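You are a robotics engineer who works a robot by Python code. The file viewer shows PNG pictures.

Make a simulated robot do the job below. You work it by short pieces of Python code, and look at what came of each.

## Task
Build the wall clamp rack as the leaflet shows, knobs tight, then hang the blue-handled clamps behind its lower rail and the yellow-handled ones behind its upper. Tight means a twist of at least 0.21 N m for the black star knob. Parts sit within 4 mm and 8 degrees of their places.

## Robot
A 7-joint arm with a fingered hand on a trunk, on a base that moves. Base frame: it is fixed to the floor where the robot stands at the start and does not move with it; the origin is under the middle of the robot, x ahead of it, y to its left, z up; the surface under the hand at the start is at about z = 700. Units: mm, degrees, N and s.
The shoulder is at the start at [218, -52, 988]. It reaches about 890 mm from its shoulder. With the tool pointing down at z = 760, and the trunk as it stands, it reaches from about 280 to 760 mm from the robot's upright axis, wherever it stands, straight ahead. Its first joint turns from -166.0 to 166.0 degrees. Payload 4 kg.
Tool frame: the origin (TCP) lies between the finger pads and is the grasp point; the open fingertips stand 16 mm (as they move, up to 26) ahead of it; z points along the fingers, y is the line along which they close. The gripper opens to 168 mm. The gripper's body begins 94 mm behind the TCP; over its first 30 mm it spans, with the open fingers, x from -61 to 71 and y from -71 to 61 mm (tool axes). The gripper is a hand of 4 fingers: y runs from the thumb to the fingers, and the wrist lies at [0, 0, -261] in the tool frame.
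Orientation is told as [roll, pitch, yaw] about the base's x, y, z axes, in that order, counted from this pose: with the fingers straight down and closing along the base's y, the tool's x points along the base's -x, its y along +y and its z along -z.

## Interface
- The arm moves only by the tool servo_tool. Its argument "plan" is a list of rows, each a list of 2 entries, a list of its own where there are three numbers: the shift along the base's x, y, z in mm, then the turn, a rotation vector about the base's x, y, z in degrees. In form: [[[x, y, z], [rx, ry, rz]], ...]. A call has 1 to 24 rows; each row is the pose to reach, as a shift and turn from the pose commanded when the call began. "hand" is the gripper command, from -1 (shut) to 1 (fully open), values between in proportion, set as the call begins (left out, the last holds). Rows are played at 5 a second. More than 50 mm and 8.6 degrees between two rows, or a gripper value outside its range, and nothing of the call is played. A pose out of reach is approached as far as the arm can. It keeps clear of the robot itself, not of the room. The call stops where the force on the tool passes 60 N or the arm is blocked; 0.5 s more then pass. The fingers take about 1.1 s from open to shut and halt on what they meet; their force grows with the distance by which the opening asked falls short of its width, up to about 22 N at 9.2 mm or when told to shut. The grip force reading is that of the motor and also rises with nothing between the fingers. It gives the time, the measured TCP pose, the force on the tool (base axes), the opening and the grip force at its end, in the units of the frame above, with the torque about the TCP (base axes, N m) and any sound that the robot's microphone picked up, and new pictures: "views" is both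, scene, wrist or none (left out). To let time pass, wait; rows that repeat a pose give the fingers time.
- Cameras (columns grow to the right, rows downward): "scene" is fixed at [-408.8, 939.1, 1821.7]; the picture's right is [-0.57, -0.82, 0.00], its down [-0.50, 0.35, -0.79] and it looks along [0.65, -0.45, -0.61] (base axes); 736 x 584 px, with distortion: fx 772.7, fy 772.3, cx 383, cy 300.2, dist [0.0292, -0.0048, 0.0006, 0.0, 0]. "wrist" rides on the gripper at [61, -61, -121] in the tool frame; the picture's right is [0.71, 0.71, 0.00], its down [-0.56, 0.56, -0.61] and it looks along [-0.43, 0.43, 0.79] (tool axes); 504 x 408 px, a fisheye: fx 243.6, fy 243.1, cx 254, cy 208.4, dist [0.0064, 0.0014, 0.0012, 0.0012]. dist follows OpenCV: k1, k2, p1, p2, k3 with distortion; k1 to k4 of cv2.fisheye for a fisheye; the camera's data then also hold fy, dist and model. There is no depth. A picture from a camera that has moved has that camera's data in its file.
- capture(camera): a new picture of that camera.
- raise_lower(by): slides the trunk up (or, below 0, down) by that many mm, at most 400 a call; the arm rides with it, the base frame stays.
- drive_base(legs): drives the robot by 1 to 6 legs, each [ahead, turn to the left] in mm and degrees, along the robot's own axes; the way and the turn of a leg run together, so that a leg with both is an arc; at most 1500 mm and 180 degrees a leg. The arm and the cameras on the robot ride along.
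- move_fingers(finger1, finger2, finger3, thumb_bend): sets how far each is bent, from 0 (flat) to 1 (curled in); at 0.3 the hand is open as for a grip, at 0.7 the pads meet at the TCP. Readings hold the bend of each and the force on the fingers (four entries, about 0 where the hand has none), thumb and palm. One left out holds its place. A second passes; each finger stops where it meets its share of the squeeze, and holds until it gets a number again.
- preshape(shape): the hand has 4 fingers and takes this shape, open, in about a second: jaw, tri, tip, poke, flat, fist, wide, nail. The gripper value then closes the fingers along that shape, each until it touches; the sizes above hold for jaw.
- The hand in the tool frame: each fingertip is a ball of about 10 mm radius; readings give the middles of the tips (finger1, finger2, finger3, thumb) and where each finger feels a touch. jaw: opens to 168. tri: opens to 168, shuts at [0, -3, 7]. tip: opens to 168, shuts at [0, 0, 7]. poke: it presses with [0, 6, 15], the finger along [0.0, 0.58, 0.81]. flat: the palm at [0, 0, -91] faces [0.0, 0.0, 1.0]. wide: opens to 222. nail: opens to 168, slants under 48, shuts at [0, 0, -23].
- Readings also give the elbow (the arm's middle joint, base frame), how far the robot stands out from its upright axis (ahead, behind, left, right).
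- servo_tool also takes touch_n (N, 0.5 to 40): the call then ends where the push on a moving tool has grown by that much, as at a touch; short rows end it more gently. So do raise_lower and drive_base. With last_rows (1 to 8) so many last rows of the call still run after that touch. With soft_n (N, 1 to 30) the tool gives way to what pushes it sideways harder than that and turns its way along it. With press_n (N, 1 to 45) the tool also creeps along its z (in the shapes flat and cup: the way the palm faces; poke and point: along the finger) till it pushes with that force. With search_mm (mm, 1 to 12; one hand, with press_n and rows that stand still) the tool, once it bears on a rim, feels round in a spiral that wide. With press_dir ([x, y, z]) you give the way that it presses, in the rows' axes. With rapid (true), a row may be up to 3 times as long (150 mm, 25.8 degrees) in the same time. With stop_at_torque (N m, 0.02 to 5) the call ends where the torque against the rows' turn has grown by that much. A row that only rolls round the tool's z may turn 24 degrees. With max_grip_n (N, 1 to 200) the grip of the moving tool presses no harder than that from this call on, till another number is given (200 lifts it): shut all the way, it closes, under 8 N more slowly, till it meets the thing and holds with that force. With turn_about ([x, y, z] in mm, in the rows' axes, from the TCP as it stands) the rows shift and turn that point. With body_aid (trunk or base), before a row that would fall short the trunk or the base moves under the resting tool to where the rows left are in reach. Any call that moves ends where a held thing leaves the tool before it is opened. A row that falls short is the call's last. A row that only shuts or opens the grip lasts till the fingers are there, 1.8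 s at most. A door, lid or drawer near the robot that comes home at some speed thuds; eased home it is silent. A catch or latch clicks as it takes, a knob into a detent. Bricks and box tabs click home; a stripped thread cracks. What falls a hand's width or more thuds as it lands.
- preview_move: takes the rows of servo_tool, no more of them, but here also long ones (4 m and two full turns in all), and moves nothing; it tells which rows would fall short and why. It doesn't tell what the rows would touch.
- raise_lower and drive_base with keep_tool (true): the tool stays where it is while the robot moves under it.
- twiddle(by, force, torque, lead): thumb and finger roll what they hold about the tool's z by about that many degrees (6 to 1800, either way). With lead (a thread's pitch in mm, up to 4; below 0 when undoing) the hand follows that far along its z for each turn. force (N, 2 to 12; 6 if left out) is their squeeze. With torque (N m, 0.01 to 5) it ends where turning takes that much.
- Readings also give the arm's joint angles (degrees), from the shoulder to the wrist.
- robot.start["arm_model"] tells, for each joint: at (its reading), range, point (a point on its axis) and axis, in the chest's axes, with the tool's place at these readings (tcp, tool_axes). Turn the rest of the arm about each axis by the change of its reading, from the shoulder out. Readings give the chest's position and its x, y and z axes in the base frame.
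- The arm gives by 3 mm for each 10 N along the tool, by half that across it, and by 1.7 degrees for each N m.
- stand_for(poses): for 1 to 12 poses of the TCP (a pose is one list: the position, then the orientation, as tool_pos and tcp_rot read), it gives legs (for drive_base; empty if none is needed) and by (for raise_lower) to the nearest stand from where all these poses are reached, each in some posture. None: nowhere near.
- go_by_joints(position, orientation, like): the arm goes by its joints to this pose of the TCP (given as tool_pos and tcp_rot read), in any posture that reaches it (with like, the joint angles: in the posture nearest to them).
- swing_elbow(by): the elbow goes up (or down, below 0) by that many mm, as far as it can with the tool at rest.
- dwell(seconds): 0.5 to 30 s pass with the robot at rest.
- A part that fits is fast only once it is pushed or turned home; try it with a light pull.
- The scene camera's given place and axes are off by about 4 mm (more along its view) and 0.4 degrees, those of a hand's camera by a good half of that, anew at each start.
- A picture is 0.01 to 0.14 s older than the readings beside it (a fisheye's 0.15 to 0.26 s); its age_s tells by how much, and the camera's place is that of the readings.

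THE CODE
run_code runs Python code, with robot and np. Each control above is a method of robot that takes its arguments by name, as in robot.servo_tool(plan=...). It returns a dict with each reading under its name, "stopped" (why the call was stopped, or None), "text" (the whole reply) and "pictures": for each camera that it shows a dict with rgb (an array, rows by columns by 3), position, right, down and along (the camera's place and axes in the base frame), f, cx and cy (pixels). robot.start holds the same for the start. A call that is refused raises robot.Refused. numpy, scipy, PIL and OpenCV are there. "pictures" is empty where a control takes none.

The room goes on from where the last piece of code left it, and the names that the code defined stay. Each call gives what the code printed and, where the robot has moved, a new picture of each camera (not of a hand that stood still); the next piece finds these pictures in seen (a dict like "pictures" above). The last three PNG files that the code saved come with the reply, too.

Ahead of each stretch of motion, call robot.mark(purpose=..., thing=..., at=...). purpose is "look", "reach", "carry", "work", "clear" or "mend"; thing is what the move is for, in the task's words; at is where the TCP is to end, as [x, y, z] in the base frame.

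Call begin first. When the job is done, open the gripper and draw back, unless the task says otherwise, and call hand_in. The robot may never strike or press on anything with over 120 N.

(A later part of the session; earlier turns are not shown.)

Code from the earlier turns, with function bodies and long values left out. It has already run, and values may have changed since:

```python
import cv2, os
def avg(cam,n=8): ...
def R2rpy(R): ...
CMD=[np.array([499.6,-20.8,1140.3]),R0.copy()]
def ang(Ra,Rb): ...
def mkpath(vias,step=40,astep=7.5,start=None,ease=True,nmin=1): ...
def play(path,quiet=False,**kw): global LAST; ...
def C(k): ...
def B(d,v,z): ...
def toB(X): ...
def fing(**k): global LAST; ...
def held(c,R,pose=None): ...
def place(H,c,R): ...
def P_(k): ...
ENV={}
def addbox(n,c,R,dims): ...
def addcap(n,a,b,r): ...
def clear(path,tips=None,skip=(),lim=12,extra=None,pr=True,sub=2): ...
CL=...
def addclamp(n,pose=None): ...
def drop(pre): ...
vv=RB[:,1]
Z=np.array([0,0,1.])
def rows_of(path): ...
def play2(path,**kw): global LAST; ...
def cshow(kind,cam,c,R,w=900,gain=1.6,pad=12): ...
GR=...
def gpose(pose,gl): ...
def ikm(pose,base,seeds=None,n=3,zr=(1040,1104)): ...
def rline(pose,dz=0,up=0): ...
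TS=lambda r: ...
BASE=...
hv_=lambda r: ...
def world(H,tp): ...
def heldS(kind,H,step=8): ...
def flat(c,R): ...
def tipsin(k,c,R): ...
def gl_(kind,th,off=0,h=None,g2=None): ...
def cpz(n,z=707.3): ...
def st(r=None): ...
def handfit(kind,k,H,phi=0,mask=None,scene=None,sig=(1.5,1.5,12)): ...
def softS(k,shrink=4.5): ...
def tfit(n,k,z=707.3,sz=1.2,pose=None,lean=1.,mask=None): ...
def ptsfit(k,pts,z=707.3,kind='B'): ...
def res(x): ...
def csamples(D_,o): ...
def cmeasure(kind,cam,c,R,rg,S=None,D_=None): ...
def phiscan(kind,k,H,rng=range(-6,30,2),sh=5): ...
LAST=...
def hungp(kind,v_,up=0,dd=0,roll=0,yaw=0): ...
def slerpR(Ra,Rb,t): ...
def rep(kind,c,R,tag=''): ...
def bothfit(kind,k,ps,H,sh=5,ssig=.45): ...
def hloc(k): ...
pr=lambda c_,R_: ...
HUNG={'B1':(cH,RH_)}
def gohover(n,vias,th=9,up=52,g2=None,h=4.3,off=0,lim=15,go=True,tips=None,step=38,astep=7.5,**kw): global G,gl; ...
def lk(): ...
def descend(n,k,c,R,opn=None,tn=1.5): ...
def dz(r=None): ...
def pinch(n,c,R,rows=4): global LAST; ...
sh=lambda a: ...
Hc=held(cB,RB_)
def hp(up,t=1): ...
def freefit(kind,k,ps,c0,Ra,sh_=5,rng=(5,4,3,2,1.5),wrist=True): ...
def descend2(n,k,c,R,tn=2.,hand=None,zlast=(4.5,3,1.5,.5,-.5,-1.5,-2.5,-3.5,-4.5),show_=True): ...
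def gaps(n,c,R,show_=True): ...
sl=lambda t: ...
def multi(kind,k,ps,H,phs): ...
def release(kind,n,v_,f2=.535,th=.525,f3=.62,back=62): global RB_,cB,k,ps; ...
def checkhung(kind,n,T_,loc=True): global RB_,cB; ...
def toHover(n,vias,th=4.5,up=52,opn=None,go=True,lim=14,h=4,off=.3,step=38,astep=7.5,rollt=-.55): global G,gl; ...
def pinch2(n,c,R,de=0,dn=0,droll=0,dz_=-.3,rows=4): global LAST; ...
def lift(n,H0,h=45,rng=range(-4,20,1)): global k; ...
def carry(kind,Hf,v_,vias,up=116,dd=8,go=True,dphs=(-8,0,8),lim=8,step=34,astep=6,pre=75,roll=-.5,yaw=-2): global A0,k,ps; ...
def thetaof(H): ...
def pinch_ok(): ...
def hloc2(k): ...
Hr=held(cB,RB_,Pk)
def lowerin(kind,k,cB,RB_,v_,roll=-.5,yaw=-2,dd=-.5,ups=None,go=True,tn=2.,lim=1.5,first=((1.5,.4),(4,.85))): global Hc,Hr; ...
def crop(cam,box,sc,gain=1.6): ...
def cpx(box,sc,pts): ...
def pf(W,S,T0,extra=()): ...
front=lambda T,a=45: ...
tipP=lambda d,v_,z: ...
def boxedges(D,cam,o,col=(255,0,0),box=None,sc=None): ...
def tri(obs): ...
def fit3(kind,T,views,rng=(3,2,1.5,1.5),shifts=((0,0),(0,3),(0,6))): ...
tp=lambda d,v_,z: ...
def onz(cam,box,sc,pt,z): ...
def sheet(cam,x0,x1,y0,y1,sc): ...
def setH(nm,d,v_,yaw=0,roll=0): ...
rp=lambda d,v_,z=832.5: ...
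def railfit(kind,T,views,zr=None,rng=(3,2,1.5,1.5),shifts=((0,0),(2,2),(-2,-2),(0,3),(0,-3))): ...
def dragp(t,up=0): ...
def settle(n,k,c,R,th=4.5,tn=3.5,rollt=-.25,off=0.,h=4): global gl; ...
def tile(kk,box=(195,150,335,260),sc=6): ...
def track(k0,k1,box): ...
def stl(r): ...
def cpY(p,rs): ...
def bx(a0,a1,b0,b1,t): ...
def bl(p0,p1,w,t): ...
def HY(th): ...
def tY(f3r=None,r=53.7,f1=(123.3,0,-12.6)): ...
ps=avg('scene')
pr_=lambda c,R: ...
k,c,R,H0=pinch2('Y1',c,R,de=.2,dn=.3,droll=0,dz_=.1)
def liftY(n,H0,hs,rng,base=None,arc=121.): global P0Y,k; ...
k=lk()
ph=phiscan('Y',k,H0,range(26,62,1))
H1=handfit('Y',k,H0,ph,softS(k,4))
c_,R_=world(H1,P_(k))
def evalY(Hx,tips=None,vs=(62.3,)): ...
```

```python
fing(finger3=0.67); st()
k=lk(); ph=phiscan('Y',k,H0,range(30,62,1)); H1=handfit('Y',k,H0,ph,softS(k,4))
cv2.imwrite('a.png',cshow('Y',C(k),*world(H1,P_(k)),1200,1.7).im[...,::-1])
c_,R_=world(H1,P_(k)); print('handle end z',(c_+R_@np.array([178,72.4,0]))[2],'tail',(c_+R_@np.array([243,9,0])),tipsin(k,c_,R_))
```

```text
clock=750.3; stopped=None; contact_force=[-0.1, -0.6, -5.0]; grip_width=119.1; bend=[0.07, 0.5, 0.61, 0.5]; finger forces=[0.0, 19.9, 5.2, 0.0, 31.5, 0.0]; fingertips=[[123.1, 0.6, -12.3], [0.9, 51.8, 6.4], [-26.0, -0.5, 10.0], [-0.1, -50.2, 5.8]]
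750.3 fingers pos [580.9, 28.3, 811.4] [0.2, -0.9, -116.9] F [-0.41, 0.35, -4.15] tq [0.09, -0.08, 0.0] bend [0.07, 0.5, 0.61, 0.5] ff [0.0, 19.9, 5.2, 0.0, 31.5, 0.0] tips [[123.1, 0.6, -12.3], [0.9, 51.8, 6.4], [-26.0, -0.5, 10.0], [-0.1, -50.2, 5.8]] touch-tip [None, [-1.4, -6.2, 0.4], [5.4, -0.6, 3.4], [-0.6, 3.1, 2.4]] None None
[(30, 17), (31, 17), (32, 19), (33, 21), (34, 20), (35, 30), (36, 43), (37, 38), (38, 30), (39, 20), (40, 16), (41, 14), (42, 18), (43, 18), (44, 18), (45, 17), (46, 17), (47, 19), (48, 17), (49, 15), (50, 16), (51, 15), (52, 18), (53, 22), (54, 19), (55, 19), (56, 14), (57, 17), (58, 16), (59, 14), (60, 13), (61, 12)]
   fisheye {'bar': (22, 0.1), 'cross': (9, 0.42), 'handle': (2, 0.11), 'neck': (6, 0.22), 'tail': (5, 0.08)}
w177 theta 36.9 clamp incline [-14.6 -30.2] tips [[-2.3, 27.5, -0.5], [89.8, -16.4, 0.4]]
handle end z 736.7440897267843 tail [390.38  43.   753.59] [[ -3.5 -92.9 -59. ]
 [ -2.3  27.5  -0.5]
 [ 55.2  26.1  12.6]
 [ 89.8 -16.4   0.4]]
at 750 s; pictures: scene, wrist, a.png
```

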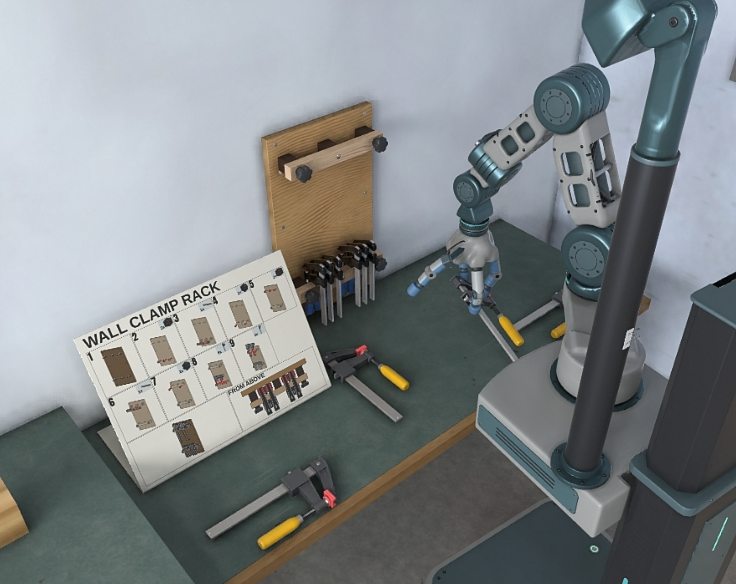

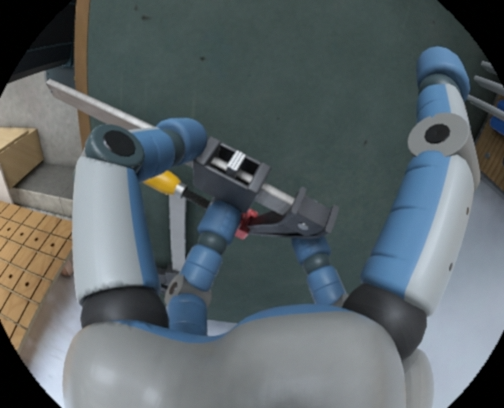

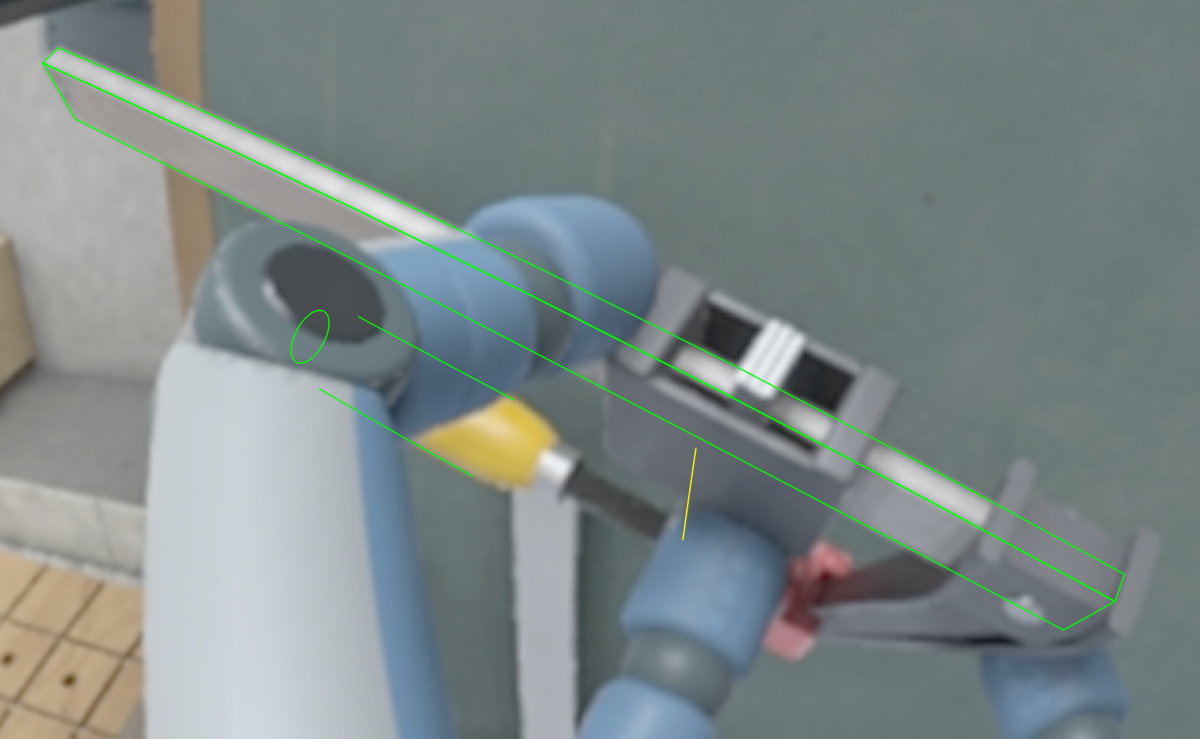

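```python
evalY(H1,None,(62.3,))
addcap('robcol',np.array([338.,32,760]),np.array([338.,32,1020]),62)
addbox('robplat',np.array([215.,84,760]),np.eye(3),np.array([300.,340,130]))
Hf=H1
A0=place(Hf,*hungp('Y',62.3,128,10,0,0)); print(toB(A0[0]),R2rpy(A0[1]),ang(CMD[1],A0[1]))
vias=[(('+',18,10,60),.06),(B(225,-60,1060),.55),(B(195,25,1225),.92)]
path=carry('Y',Hf,62.3,vias,up=128,dd=10,go=False,dphs=(-5,0,5),step=36,astep=6,pre=75,roll=0,yaw=0)
print([toB(p_[0]).round(0).tolist() for p_ in path])
```

```text
62.3 36.9 {'RU': (4.4, 'f3d')} [(30, array([ 50.43, -57.54,   9.12,  85.23, -54.36,  12.49,  17.45])), (19, array([ 21.42, -14.59,   0.81, 115.94, -64.88,   4.38,  -3.85]))]
[  93.82   57.27 1284.98] [ 73.98  20.36 -33.26] 98.28852740485333
23 rows 98
clear {'robcol': (14.2, 'held', 0), 'RU': (12.1, 'held', np.float64(18.5)), 'board': (13.3, 'held', 20)}
clear {'robcol': (17.0, 'held', 0), 'RU': (11.8, 'held', np.float64(18.5)), 'SU3': (18.5, 'held', np.float64(18.5)), 'board': (13.0, 'held', 19), 'NUL': (20.6, 'held', 19)}
clear {'robcol': (20.1, 'held', 0), 'NUL': (15.8, 'held', 20), 'RU': (12.0, 'held', np.float64(18.5)), 'SU3': (13.5, 'held', 19), 'board': (13.5, 'held', 20)}
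every row is in reach
[[254.0, -177.0, 829.0], [243.0, -173.0, 861.0], [240.0, -165.0, 890.0], [238.0, -155.0, 915.0], [236.0, -143.0, 937.0], [235.0, -130.0, 959.0], [233.0, -115.0, 979.0], [231.0, -100.0, 1000.0], [229.0, -85.0, 1021.0], [227.0, -70.0, 1043.0], [224.0, -56.0, 1066.0], [221.0, -43.0, 1091.0], [218.0, -30.0, 1116.0], [213.0, -17.0, 1142.0], [208.0, -4.0, 1169.0], [202.0, 10.0, 1196.0], [196.0, 24.0, 1223.0], [188.0, 39.0, 1253.0], [176.0, 53.0, 1282.0], [145.0, 60.0, 1287.0], [111.0, 59.0, 1286.0], [94.0, 57.0, 1285.0], [94.0, 57.0, 1285.0]]
at 750 s; pictures: scene, wrist
```

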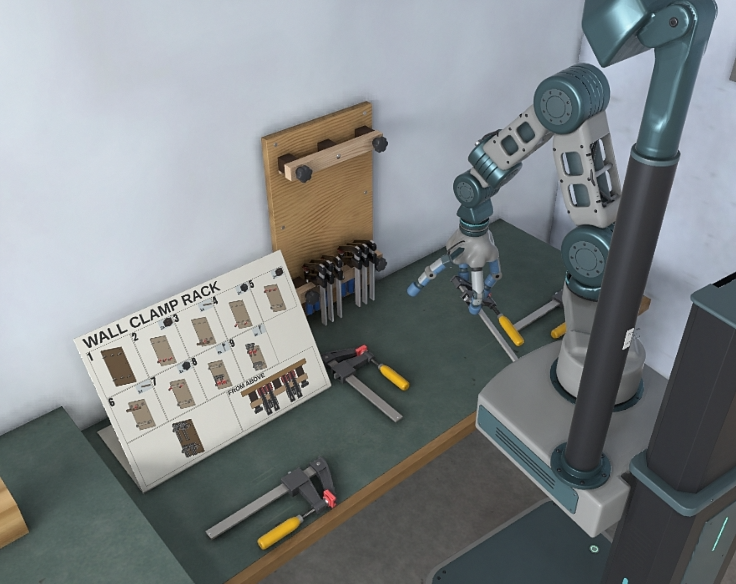

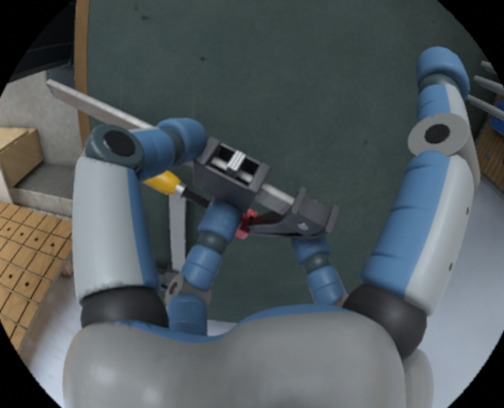

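```python
vias=[(('+',42,22,60),.07),(B(205,-50,1060),.55),(B(190,28,1228),.92)]
carry('Y',Hf,62.3,vias,up=128,dd=10,dphs=(-5,0,5),step=36,astep=6,pre=75,roll=0,yaw=0)
hloc2(k)
ph=phiscan('Y',k,H0,range(28,52,1)); print(ph)
cB,RB_=multi('Y',k,ps,H1,(-2,0,2))
```

```text
23 rows 98
clear {'RU': (12.1, 'held', np.float64(18.5)), 'board': (13.3, 'held', 20)}
clear {'RU': (11.8, 'held', np.float64(18.5)), 'SU3': (18.4, 'held', np.float64(18.5)), 'board': (13.0, 'held', 19), 'NUL': (20.6, 'held', 19)}
clear {'NUL': (15.8, 'held', 20), 'RU': (12.0, 'held', np.float64(18.5)), 'SU3': (13.5, 'held', 19), 'board': (13.5, 'held', 20)}
every row is in reach
755.5 fingers pos [720.8, 282.7, 1284.4] [73.7, 21.2, -33.2] F [0.1, 0.6, -4.1] tq [-0.04, 0.08, -0.02] bend [0.06, 0.5, 0.61, 0.5] ff [0.0, 19.3, 5.0, 0.0, 28.7, 0.0] tips [[123.1, 0.6, -12.3], [0.9, 51.8, 6.4], [-26.0, -0.5, 10.0], [-0.1, -50.2, 5.8]] touch-tip [None, [-0.5, -5.9, 0.7], [3.4, -1.2, 5.3], [-0.5, 2.8, 2.0]] None None
[43.7, -48.3, 5.2, 85.2, -58.1, 15.0, 21.5]
hole [-41.32 103.36] [-41.32 102.95]
local [ 0.3  -0.25  0.1  -0.01 -0.02 -0.01] [0.   0.03]
[(28, 12), (29, 13), (30, 15), (31, 21), (32, 23), (33, 24), (34, 17), (35, 27), (36, 36), (37, 27), (38, 22), (39, 21), (40, 21), (41, 21), (42, 17), (43, 18), (44, 18), (45, 20), (46, 20), (47, 17), (48, 18), (49, 18), (50, 17), (51, 14)]
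36
   fisheye {'bar': (21, 0.31), 'cross': (3, 0.51), 'neck': (6, 0.42), 'tail': (5, 0.09)}
   radial {'bar': (27, 0.18), 'cross': (9, 0.39), 'handle': (18, 0.21), 'hend': (3, 0.09), 'neck': (6, 0.55), 'tail': (5, 0.31)}
both bar@rail [  96.    62.1 1261. ] handle end [  25.8   59.3 1144.3] pad [  23.1   60.4 1289.7] rot about u,v,z [-0.46  1.03 -1.51]
-2 theta 35.1 score 36.9 67.3 [[0.4, 27.2, -0.1], [58.0, 26.7, 12.5], [92.9, -15.9, 1.0]]
   fisheye {'bar': (21, 0.19), 'cross': (2, 0.66), 'handle': (3, 0.83), 'neck': (6, 0.54), 'tail': (5, 0.1)}
   radial {'bar': (20, 0.08), 'cross': (9, 0.33), 'handle': (18, 0.36), 'hend': (3, 0.05), 'neck': (6, 0.55), 'tail': (5, 0.14)}
both bar@rail [  96.3   62.  1261.3] handle end [  26.3   60.3 1144.3] pad [  23.3   61.5 1289.8] rot about u,v,z [-0.49  1.16 -0.6 ]
0 theta 36.0 score 38.1 68.2 [[0.6, 27.3, 0.3], [58.2, 26.7, 12.8], [93.2, -15.5, 0.7]]
   fisheye {'bar': (21, 0.27), 'cross': (3, 0.64), 'handle': (2, 0.96), 'neck': (6, 0.48), 'tail': (5, 0.12)}
   radial {'bar': (22, 0.12), 'cross': (9, 0.37), 'handle': (18, 0.35), 'hend': (3, 0.03), 'neck': (5, 0.52), 'tail': (5, 0.21)}
both bar@rail [  96.4   62.  1261. ] handle end [  26.    60.1 1144.3] pad [  23.5   61.2 1289.8] rot about u,v,z [-0.44  0.98 -0.77]
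2 theta 35.8 score 38.0 68.2 [[0.4, 27.7, 0.1], [58.0, 26.9, 12.7], [92.9, -15.5, 0.7]]
BEST bar@rail [  96.3   62.  1261.3] handle end [  26.3   60.3 1144.3] pad [  23.3   61.5 1289.8] rot about u,v,z [-0.49  1.16 -0.6 ]
at 755 s; pictures: scene, wrist, a.png, b.png
```

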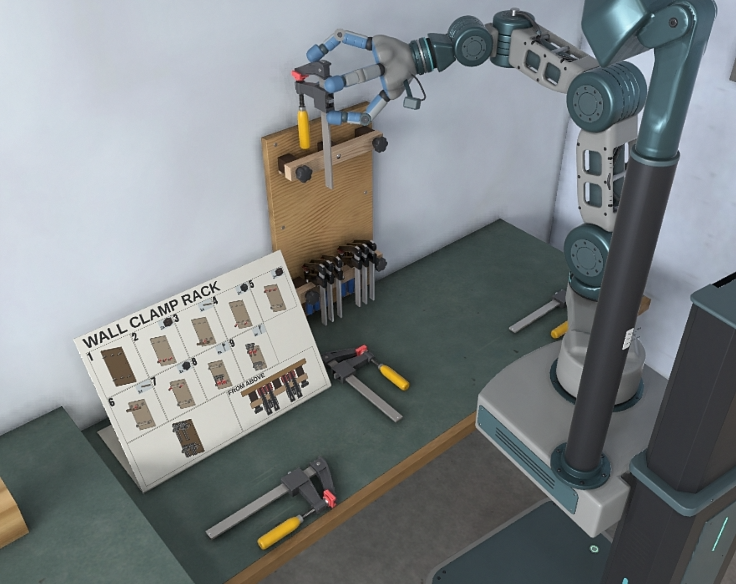

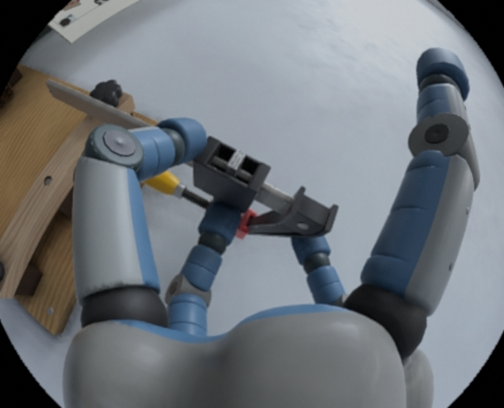

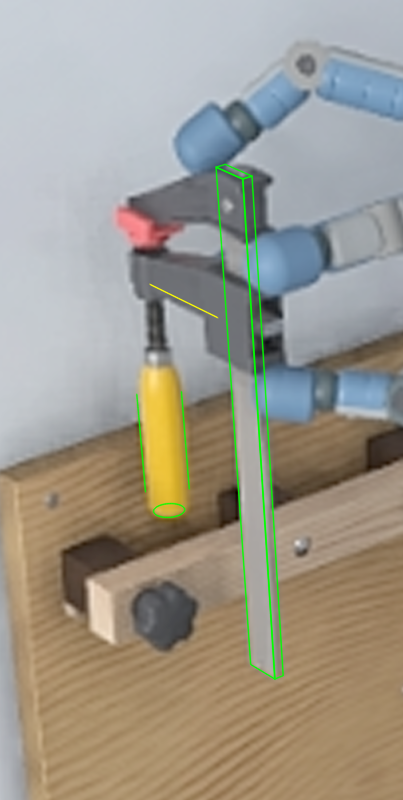

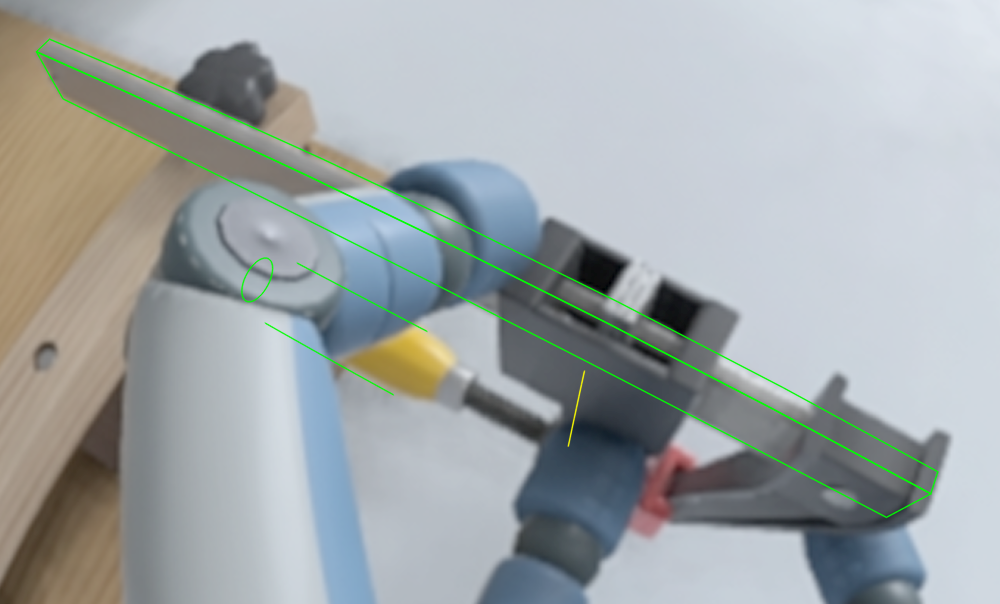

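```python
print(ENV['board'])
def lowerY(k,cB,RB_,v_,roll=0,yaw=0,go=True,tn=3.,lim=1.,dd0=2.,dd1=-.3,first=((1.5,.4),(4,.85)),end=-7.):
    global Hr,Hc
    kind='Y'; Pk=P_(k); Hr=held(cB,RB_,Pk); Hc=held(cB,RB_); hs=heldS(kind,Hr); g=GR[kind]
    up0=(cB+RB_@np.array([g['ar'],0,0]))[2]-(g['z']+14); m=np.array([g['ar'],20.,0]); m0=cB+RB_@m
    def hp(up,t=1):
        c1,Rb=hungp(kind,v_,up,float(np.interp(up,[3,14],[dd1,dd0])),roll,yaw); Rm=slerpR(RB_,Rb,t); m1=c1+Rb@m; mm=m0+(m1-m0)*[t,t,1]; return place(Hc,mm-Rm@m,Rm)
    s0=up0-first[-1][0]-5
    ups=list(np.linspace(s0,15,int((s0-15)/13)+2))+[9,5,2.5,1]+list(np.arange(-.5,end-.1,-1.3))
    path=[hp(up0-a,t) for a,t in first]+[hp(x) for x in ups]
    real=[(P[0]+Pk[0]-CMD[0],P[1]) for P in path]; nl=sum(1 for x in ups if x<0)
    o=clear(real[:-nl],lim=8,extra=hs,pr=False); print(len(path),'up0',round(up0,1),{a:(b[0],b[1],float(b[2])) for a,b in o.items()})
    print('hand only',{a:b[:2] for a,b in clear(real[:-nl+2],lim=10,pr=False).items()})
    tx=robot.preview_move(plan=rows_of(path[:24]))['text'].split('\n')[0][:300]; print(tx)
    if not go: return path
    assert len(path)<=24 and tx.startswith('every') and min([b[0] for a,b in o.items() if a not in('RL','RU')]+[9])>=lim
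    r=play2(path,touch_n=tn); st(); return r
Hh=handfit('Y',k,H1,0,softS(k,4)); rep('Y',*world(Hh,P_(k)),'hand only')
ch,Rh=world(Hh,P_(k)); cM=(cB+ch)/2; cM[2]=ch[2]+.5; RM=slerpR(RB_,Rh,.5); rep('Y',cM,RM,'mean')
path=lowerY(k,cM,RM,62.3,go=False)
```

```text
('b', array([828.87, 236.54, 947.  ]), array([[ 0.99, -0.11,  0.  ],
       [ 0.11,  0.99,  0.  ],
       [ 0.  ,  0.  ,  1.  ]]), array([  9., 130., 228.]))
   fisheye {'bar': (18, 0.08), 'cross': (9, 0.41), 'handle': (2, 0.44), 'neck': (6, 0.44), 'tail': (5, 0.08)}
w178 theta 36.3 clamp incline [-57.3  -0.6] tips [[-2.4, 27.7, 0.3], [89.7, -16.0, 1.0]]
hand only bar@rail [  96.1   62.3 1258. ] handle end [  25.    61.5 1141.7] pad [  23.4   61.9 1287.2] rot about u,v,z [-0.16  0.62 -0.35]
mean bar@rail [  96.2   62.2 1258.5] handle end [  25.6   60.9 1141.9] pad [  23.4   61.7 1287.4] rot about u,v,z [-0.32  0.89 -0.47]
22 up0 128.5 {'board': (1.4, 'held', 15.0), 'RU': (1.3, 'held', 15.0)}
hand only {'RU': (4.7, 'f3d')}
every row is in reach
at 755 s; pictures: scene, wrist
```

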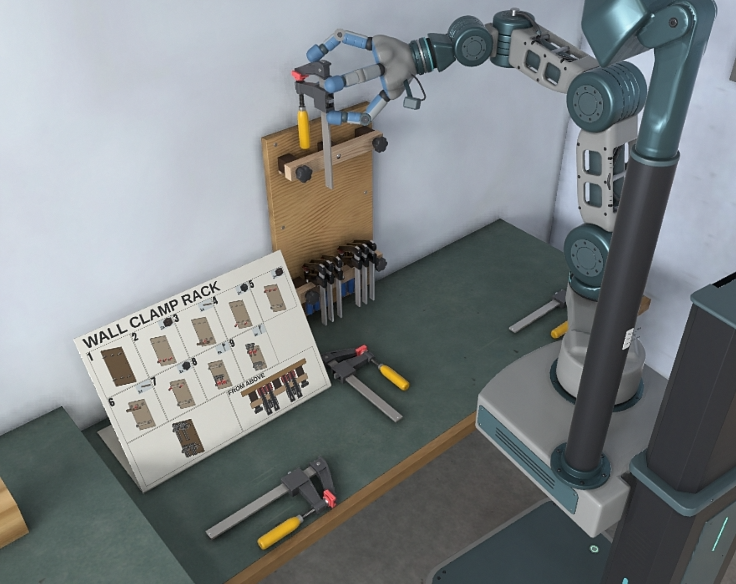

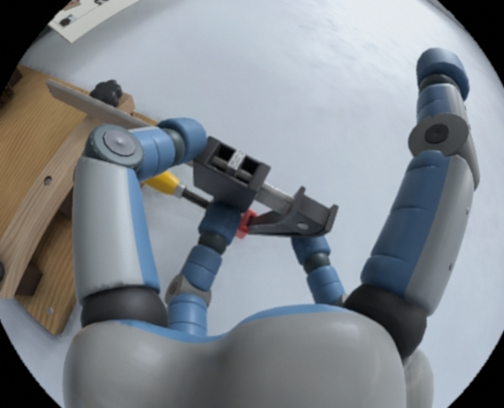

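```python
r=lowerY(k,cM,RM,62.3,tn=3.5)
rep('Y',*world(Hc,tuple(CMD)),'now')
```

```text
22 up0 128.5 {'board': (1.4, 'held', 15.0), 'RU': (1.3, 'held', 15.0)}
hand only {'RU': (4.7, 'f3d')}
every row is in reach
762.7 stopped in row 22: the force on the tool changed by as much as was asked; the commanded pose now lies on the row's line, as far along as the tool got F [ 0.2  -0.93 -1.1 ] tq 0.002 tcp [  85.06   57.41 1153.4 ] fk [  85.09   58.   1154.37] [111.   14.1  56.3] [47.5, -53.6, 12.1, 106.9, -54.4, -2.5, -3.0] [0.0, 20.2, 5.5, 0.0, 27.9, 0.1] None
762.7 fingers pos [728.9, 282.9, 1153.4] [74.9, 20.3, -32.5] F [0.3, -0.9, -1.1] tq [-0.02, 0.0, -0.03] bend [0.06, 0.5, 0.61, 0.5] ff [0.0, 20.2, 5.5, 0.0, 27.9, 0.1] tips [[123.1, 0.6, -12.3], [0.9, 51.8, 6.4], [-26.0, -0.5, 10.0], [-0.1, -50.2, 5.8]] touch-tip [None, [-1.1, -6.3, 0.5], [3.4, -0.7, 4.8], [0.2, 4.4, 2.8]] stopped in row 22: the force on the tool changed by as much as was asked; the commanded pose now lies on the row's line, as far along as the tool got None
now bar@rail [  87.2   62.8 1127.1] handle end [  15.4   63.3 1011.2] pad [  14.7   62.6 1156.7] rot about u,v,z [ 0.31  0.3  -0.03]
at 763 s; pictures: scene, wrist
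```

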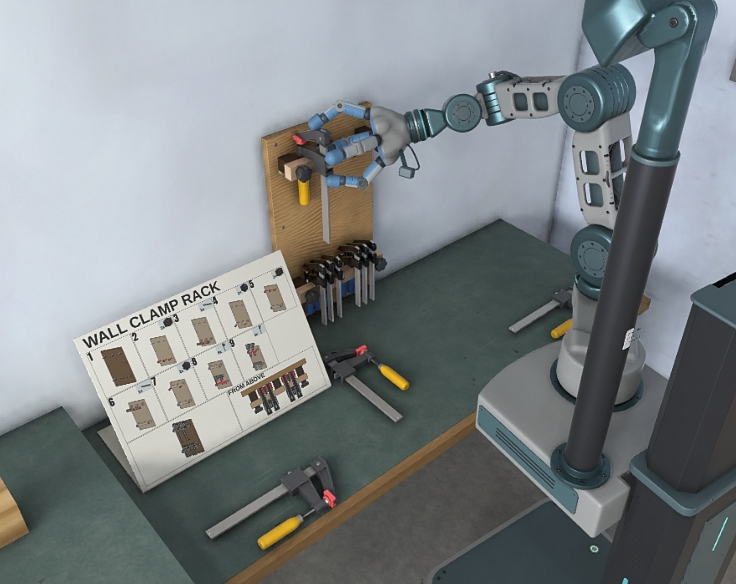

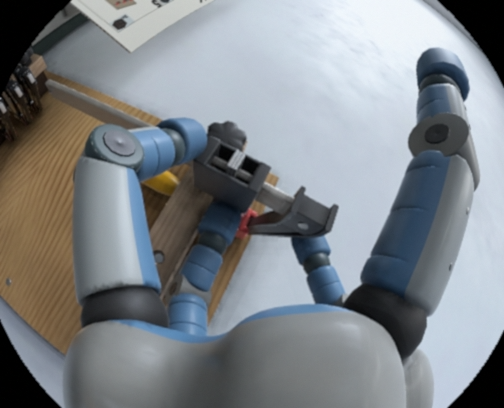

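```python
def releaseY(n,f2=.45,th=.45,f3=.598,back=66,go=True,side=(7,10)):
    global k,ps
    T_=world(Hc,tuple(CMD)); drop(n); addclamp(n,T_)
    a,b=rline(CMD,-16,4),rline(CMD,-back,16); V=[(a[0]-vv*side[0],a[1]),(b[0]-vv*side[1],b[1])]
    path=mkpath(V,step=22)
    if not go:
        t=np.array(LAST['fingertips']); t[1,1]=61; t[3,1]=-61; t[2,0]-=3
        print(clear([tuple(CMD)]+path,t,lim=8,pr=False,sub=4)); return
    robot.mark(purpose='clear',thing='yellow-handled clamp',at=V[-1][0].tolist())
    fing(finger2=f2,finger3=f3,thumb_bend=th); st()
    play(path+[path[-1]],quiet=True); st()
    k=lk(); ps=avg('scene'); return T_
releaseY('Y1',go=False)
```

```text
{'RU': (2.6, 'f3d', 0), 'Y1bar': (0.8, 'f4t', 0), 'Y1fj': (6.2, 'f2d', np.float64(0.25)), 'Y1fj2': (6.5, 'f2t', 0), 'Y1col': (-0.1, 'f3t', 0), 'Y1arm': (-3.4, 'f3t', 0)}
at 763 s; pictures: none, as the robot has not moved
```

```python
T_=releaseY('Y1')
try: hloc2(k)
except Exception as e: print(e)
checkhung('Y','Y1',T_,loc=False)
c_,R_=railfit('Y',T_,[k,ps],zr=GR['Y']['z']+14-1)
```

```text
clock=763.8; stopped=None; contact_force=[-0.2, 1.3, -0.1]; grip_width=123.9; bend=[0.06, 0.45, 0.59, 0.45]; finger forces=[0.1, 0.0, 0.1, 0.1, 0.0, 0.0]; fingertips=[[123.1, 0.6, -12.3], [0.8, 63.0, 5.9], [-31.9, 0.7, 7.2], [0.3, -62.7, 6.0]]
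763.8 fingers pos [728.6, 283.1, 1153.3] [75.0, 20.3, -32.4] F [0.09, 0.15, -0.41] tq [-0.01, -0.04, 0.01] bend [0.06, 0.45, 0.59, 0.45] ff [0.1, 0.0, 0.1, 0.1, 0.0, 0.0] tips [[123.1, 0.6, -12.3], [0.8, 63.0, 5.9], [-31.9, 0.7, 7.2], [0.3, -62.7, 6.0]] touch-tip [None, None, None, None] None None
765.2 fingers pos [700.9, 215.3, 1186.1] [74.8, 20.3, -32.4] F [-0.1, 0.0, 0.0] tq [0.0, 0.02, 0.0] bend [0.06, 0.45, 0.59, 0.45] ff [0.0, 0.1, 0.0, 0.0, 0.0, 0.0] tips [[123.1, 0.6, -12.3], [1.0, 61.5, 7.4], [-31.9, 0.7, 7.2], [0.3, -62.7, 6.0]] touch-tip [None, None, None, None] None None
hole [11.91 95.18] [ 8.   86.73]
local [ 8.97 -1.55  4.18 -0.02 -0.49 -0.13] [0.37 0.57]
rejected
expected bar@rail [  87.2   62.8 1127.1] handle end [  15.4   63.3 1011.2] pad [  14.7   62.6 1156.7] rot about u,v,z [ 0.31  0.3  -0.03]
   radial {'bar': (17, 0.06), 'cross': (9, 0.41), 'handle': (15, 0.1), 'neck': (6, 0.35), 'tail': (4, 0.47)}
   fisheye {'bar': (2, 0.3), 'cross': (7, 0.6), 'handle': (1, 0.42), 'neck': (6, 0.3), 'tail': (3, 0.67)}
free bar@rail [  89.3   62.7 1127.7] handle end [  15.7   64.1 1013. ] pad [  17.3   59.7 1158.4] rot about u,v,z [ 1.75 -0.62 -1.66]
[46.3, 66.0] bar@rail [  87.5   61.8 1128.3] handle end [   9.8   59.6 1016.3] pad [  16.5   60.2 1161.6] rot about u,v,z [-0.21 -2.64 -1.38]
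at 765 s; pictures: scene, wrist, a.png, b.png
```

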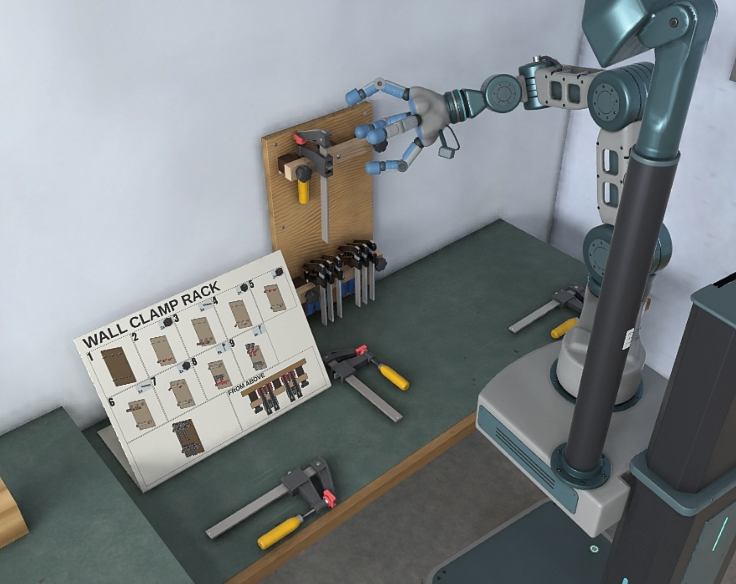

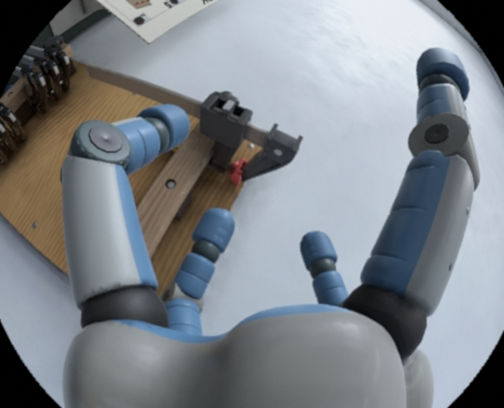

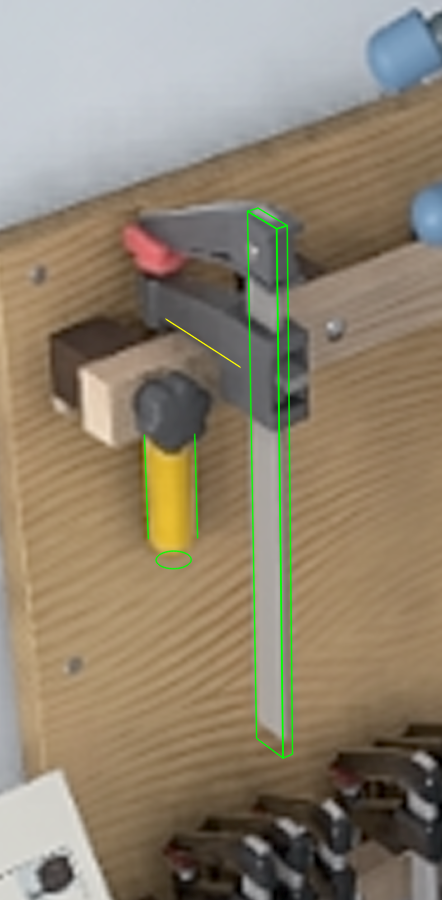

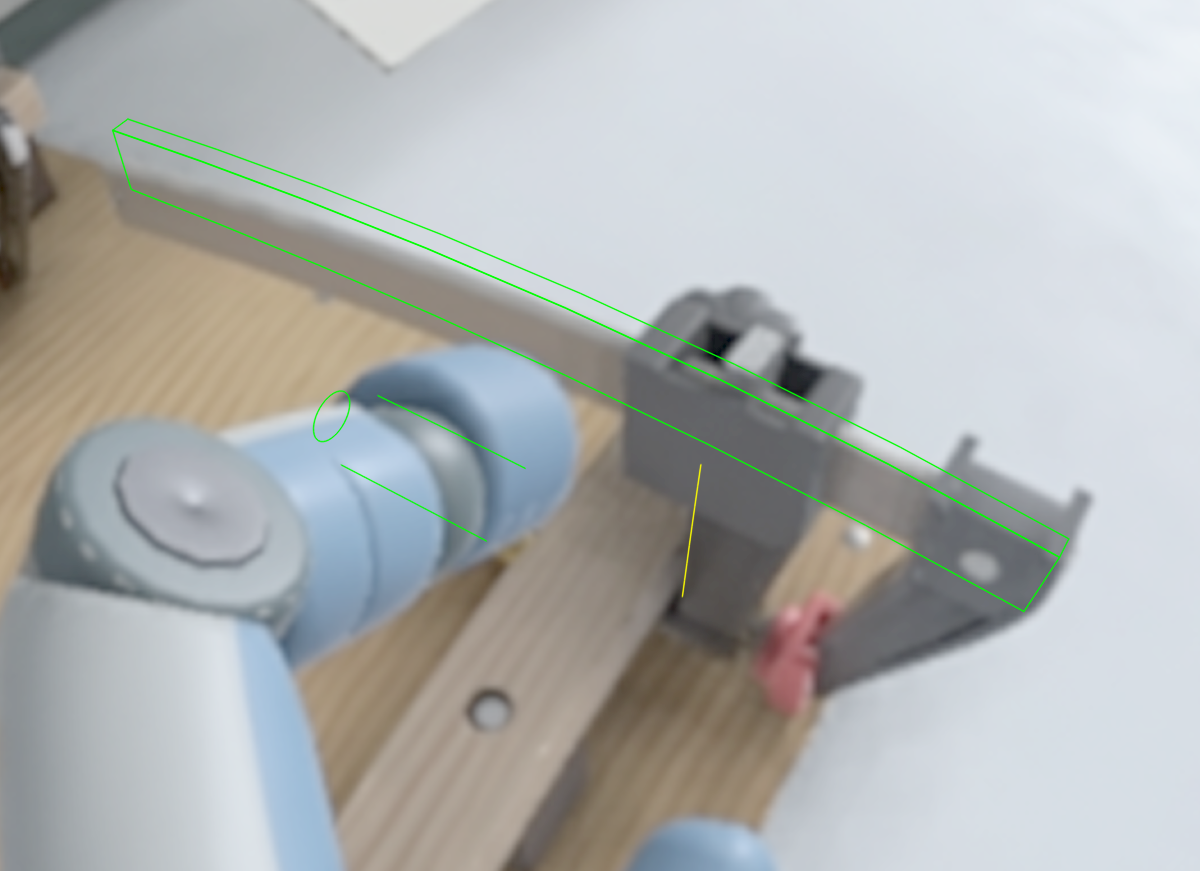

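```python
HUNG['Y1']=(c_,R_); drop('Y1'); addclamp('Y1',HUNG['Y1'])
cv2.imwrite('b.png',cshow('Y',C(k),c_,R_,1200,1.9,pad=25).im[...,::-1])
print(ENV['leaf'])
CL['Y2']=[676.,341.,186.2]; drop('Y2'); addclamp('Y2',cpz('Y2',711.))
gH={'lo':np.array([211.,27.]),'hi':np.array([90.,45.])}
glH=gl_('Y',0,0,h=2.,g2=gH); GH=gpose(flat(*cpz('Y2',711.)),glH); hov=(GH[0]+Z*50,GH[1]); print(GH[0],R2rpy(GH[1]))
V=[(B(190,-5,1160),slerpR(CMD[1],hov[1],.15)),(B(255,45,930),slerpR(CMD[1],hov[1],.8)),hov]
path=mkpath(V,step=38,astep=7.5); path+=[path[-1]]; print(len(path),[toB(p_[0]).round(0).tolist() for p_ in path])
t0=np.array(LAST['fingertips']); t1=np.array(TS(61),float)
for i0 in(0,1,2,3): print(i0,clear(([tuple(CMD)]+path)[i0:],t1,lim=25,pr=False))
print('as is',clear(path[:6],t0,lim=25,pr=False))
print('down',clear([hov,GH],t1,lim=15,pr=False,skip=('table',),sub=4))
dv=np.array([np.cos(np.radians(252)),np.sin(np.radians(252)),0])
print('drag',clear([GH,(GH[0]+dv*138,GH[1])],t1,lim=30,pr=False,skip=('table','Y2'),sub=8))
print(robot.preview_move(plan=rows_of(path[:21]+[GH,(GH[0]+dv*138,GH[1])]))['text'][:300])
```

```text
('b', array([648.06, 582.25, 836.71]), array([[ 0.5 , -0.11, -0.86],
       [ 0.06,  0.99, -0.1 ],
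       [ 0.86,  0.  ,  0.5 ]]), array([150.31, 209.  ,   1.5 ]))
[530.27 288.96 720.  ] [  0.     0.   -92.26]
16 [[139.0, -6.0, 1181.0], [175.0, -6.0, 1170.0], [197.0, -4.0, 1152.0], [210.0, -0.0, 1129.0], [221.0, 5.0, 1101.0], [229.0, 12.0, 1070.0], [236.0, 20.0, 1037.0], [242.0, 28.0, 1002.0], [248.0, 36.0, 966.0], [255.0, 45.0, 932.0], [262.0, 53.0, 896.0], [268.0, 62.0, 860.0], [274.0, 72.0, 824.0], [279.0, 81.0, 788.0], [282.0, 86.0, 770.0], [282.0, 86.0, 770.0]]
0 {'studUR': (10.5, 'f3t', 1), 'SU1': (7.1, 'f3t', 0), 'RU': (2.5, 'f3t', 1), 'NUR': (-3.7, 'f3t', np.float64(1.5))}
1 {'studUR': (10.5, 'f3t', 0), 'SU1': (19.2, 'f3t', 0), 'RU': (2.5, 'f3t', 0), 'NUR': (-3.7, 'f3t', np.float64(0.5))}
2 {'NUR': (11.0, 'f3t', 0)}
3 {}
as is {}
down {'Y2bar': (6.9, 'f4d', 1), 'Y2arm': (7.1, 'f2d', 1), 'Y2col': (14.5, 'f2d', 1), 'Y2boss': (11.7, 'f2d', 1), 'Y2screw': (12.3, 'f2d', 1)}
drag {}
every row is in reach
fingertips at the last pose, as now bent (base frame): [[493.0, 280.0, 733.0], [550.0, 155.0, 713.0], [487.0, 126.0, 713.0], [425.0, 160.0, 714.0]]
at 765 s; pictures: scene, wrist, b.png
```

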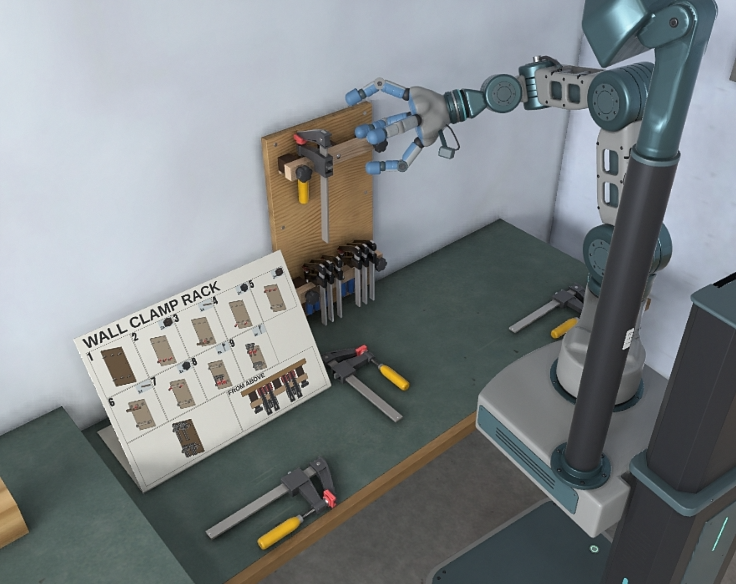

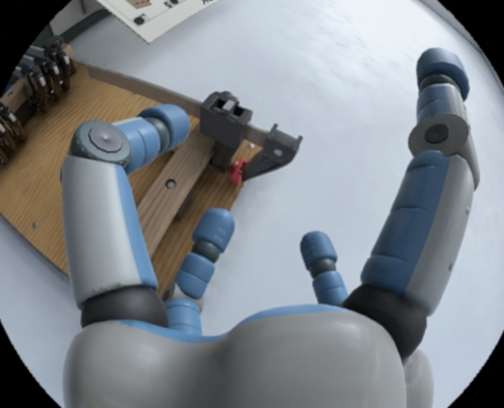

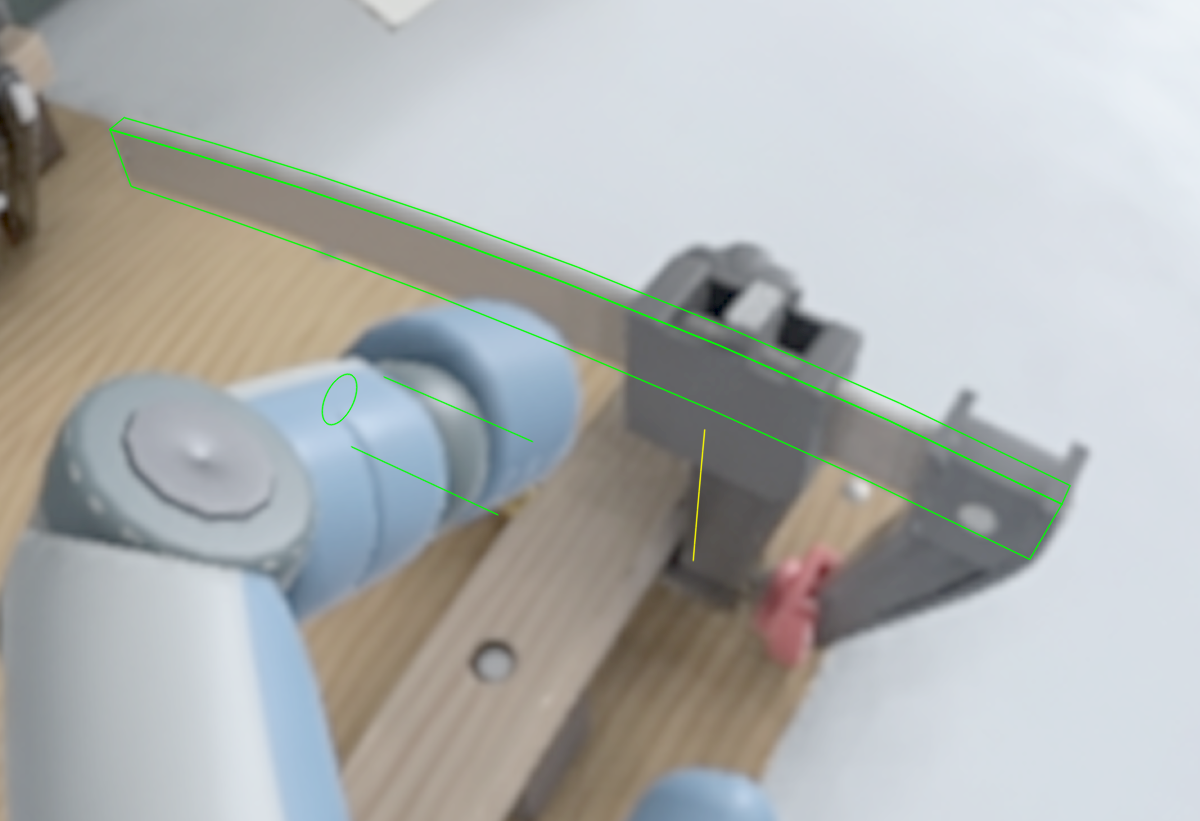

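```python
V=[(B(190,-5,1186),slerpR(CMD[1],hov[1],.08)),(B(255,45,940),slerpR(CMD[1],hov[1],.78)),hov]
path=mkpath(V,step=38,astep=7.5); path+=[path[-1]]; print(len(path))
o=clear([tuple(CMD)]+path,t1,lim=25,pr=False); print(o)
assert min([x_[0] for x_ in o.values()]+[99])>6
tx=robot.preview_move(plan=rows_of(path))['text'].split('\n')[0]; assert tx.startswith('every')
robot.mark(purpose='reach',thing='yellow-handled clamp',at=GH[0].tolist())
play(path,quiet=True,hand=hv_(62)); st()
k=lk(); c,R=tfit('Y2',k,z=711.,mask=softS(k,4))
cv2.imwrite('a.png',cshow('Y',C(k),c,R,1200,1.9,pad=40).im[...,::-1])
```

```text
17
{'studUR': (15.7, 'f3t', 1), 'SU1': (7.1, 'f3t', 0), 'RU': (5.6, 'f3t', np.float64(0.5)), 'NUR': (4.8, 'f3t', 1)}
Traceback (most recent call last):
  File "code458", line 4, in <module>
    assert min([x_[0] for x_ in o.values()]+[99])>6
           ^^^^^^^^^^^^^^^^^^^^^^^^^^^^^^^^^^^^^^^^
AssertionError
at 765 s; pictures: none, as the robot has not moved
```

```python
tx=robot.preview_move(plan=rows_of(path))['text'].split('\n')[0]; assert tx.startswith('every')
robot.mark(purpose='reach',thing='yellow-handled clamp',at=GH[0].tolist())
play(path,quiet=True,hand=hv_(62)); st()
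k=lk(); c,R=tfit('Y2',k,z=711.,mask=softS(k,4))
cv2.imwrite('a.png',cshow('Y',C(k),c,R,1200,1.9,pad=40).im[...,::-1])
```

```text
769.1 tip pos [531.6, 287.9, 770.1] [-0.1, 0.1, -92.3] F [-0.3, 0.3, -0.3] tq [0.0, -0.01, -0.01] bend [0.07, 0.45, 0.05, 0.45] ff [0.0, 0.0, 0.0, 0.1, 0.0, 0.1] tips [[121.6, -0.3, -12.3], [1.0, 61.5, 7.4], [-124.3, 0.3, -12.1], [0.0, -60.6, 5.7]] touch-tip [None, None, None, None] None None
   fisheye {'bar': (32, 0.05), 'cross': (8, 0.2), 'handle': (18, 0.12), 'hend': (3, 0.3), 'neck': (6, 0.4), 'tail': (5, 0.11)}
Y2 w180 [676.86 341.81 711.19] -173.5 [-0.2   0.24]
at 769 s; pictures: scene, wrist, a.png
```

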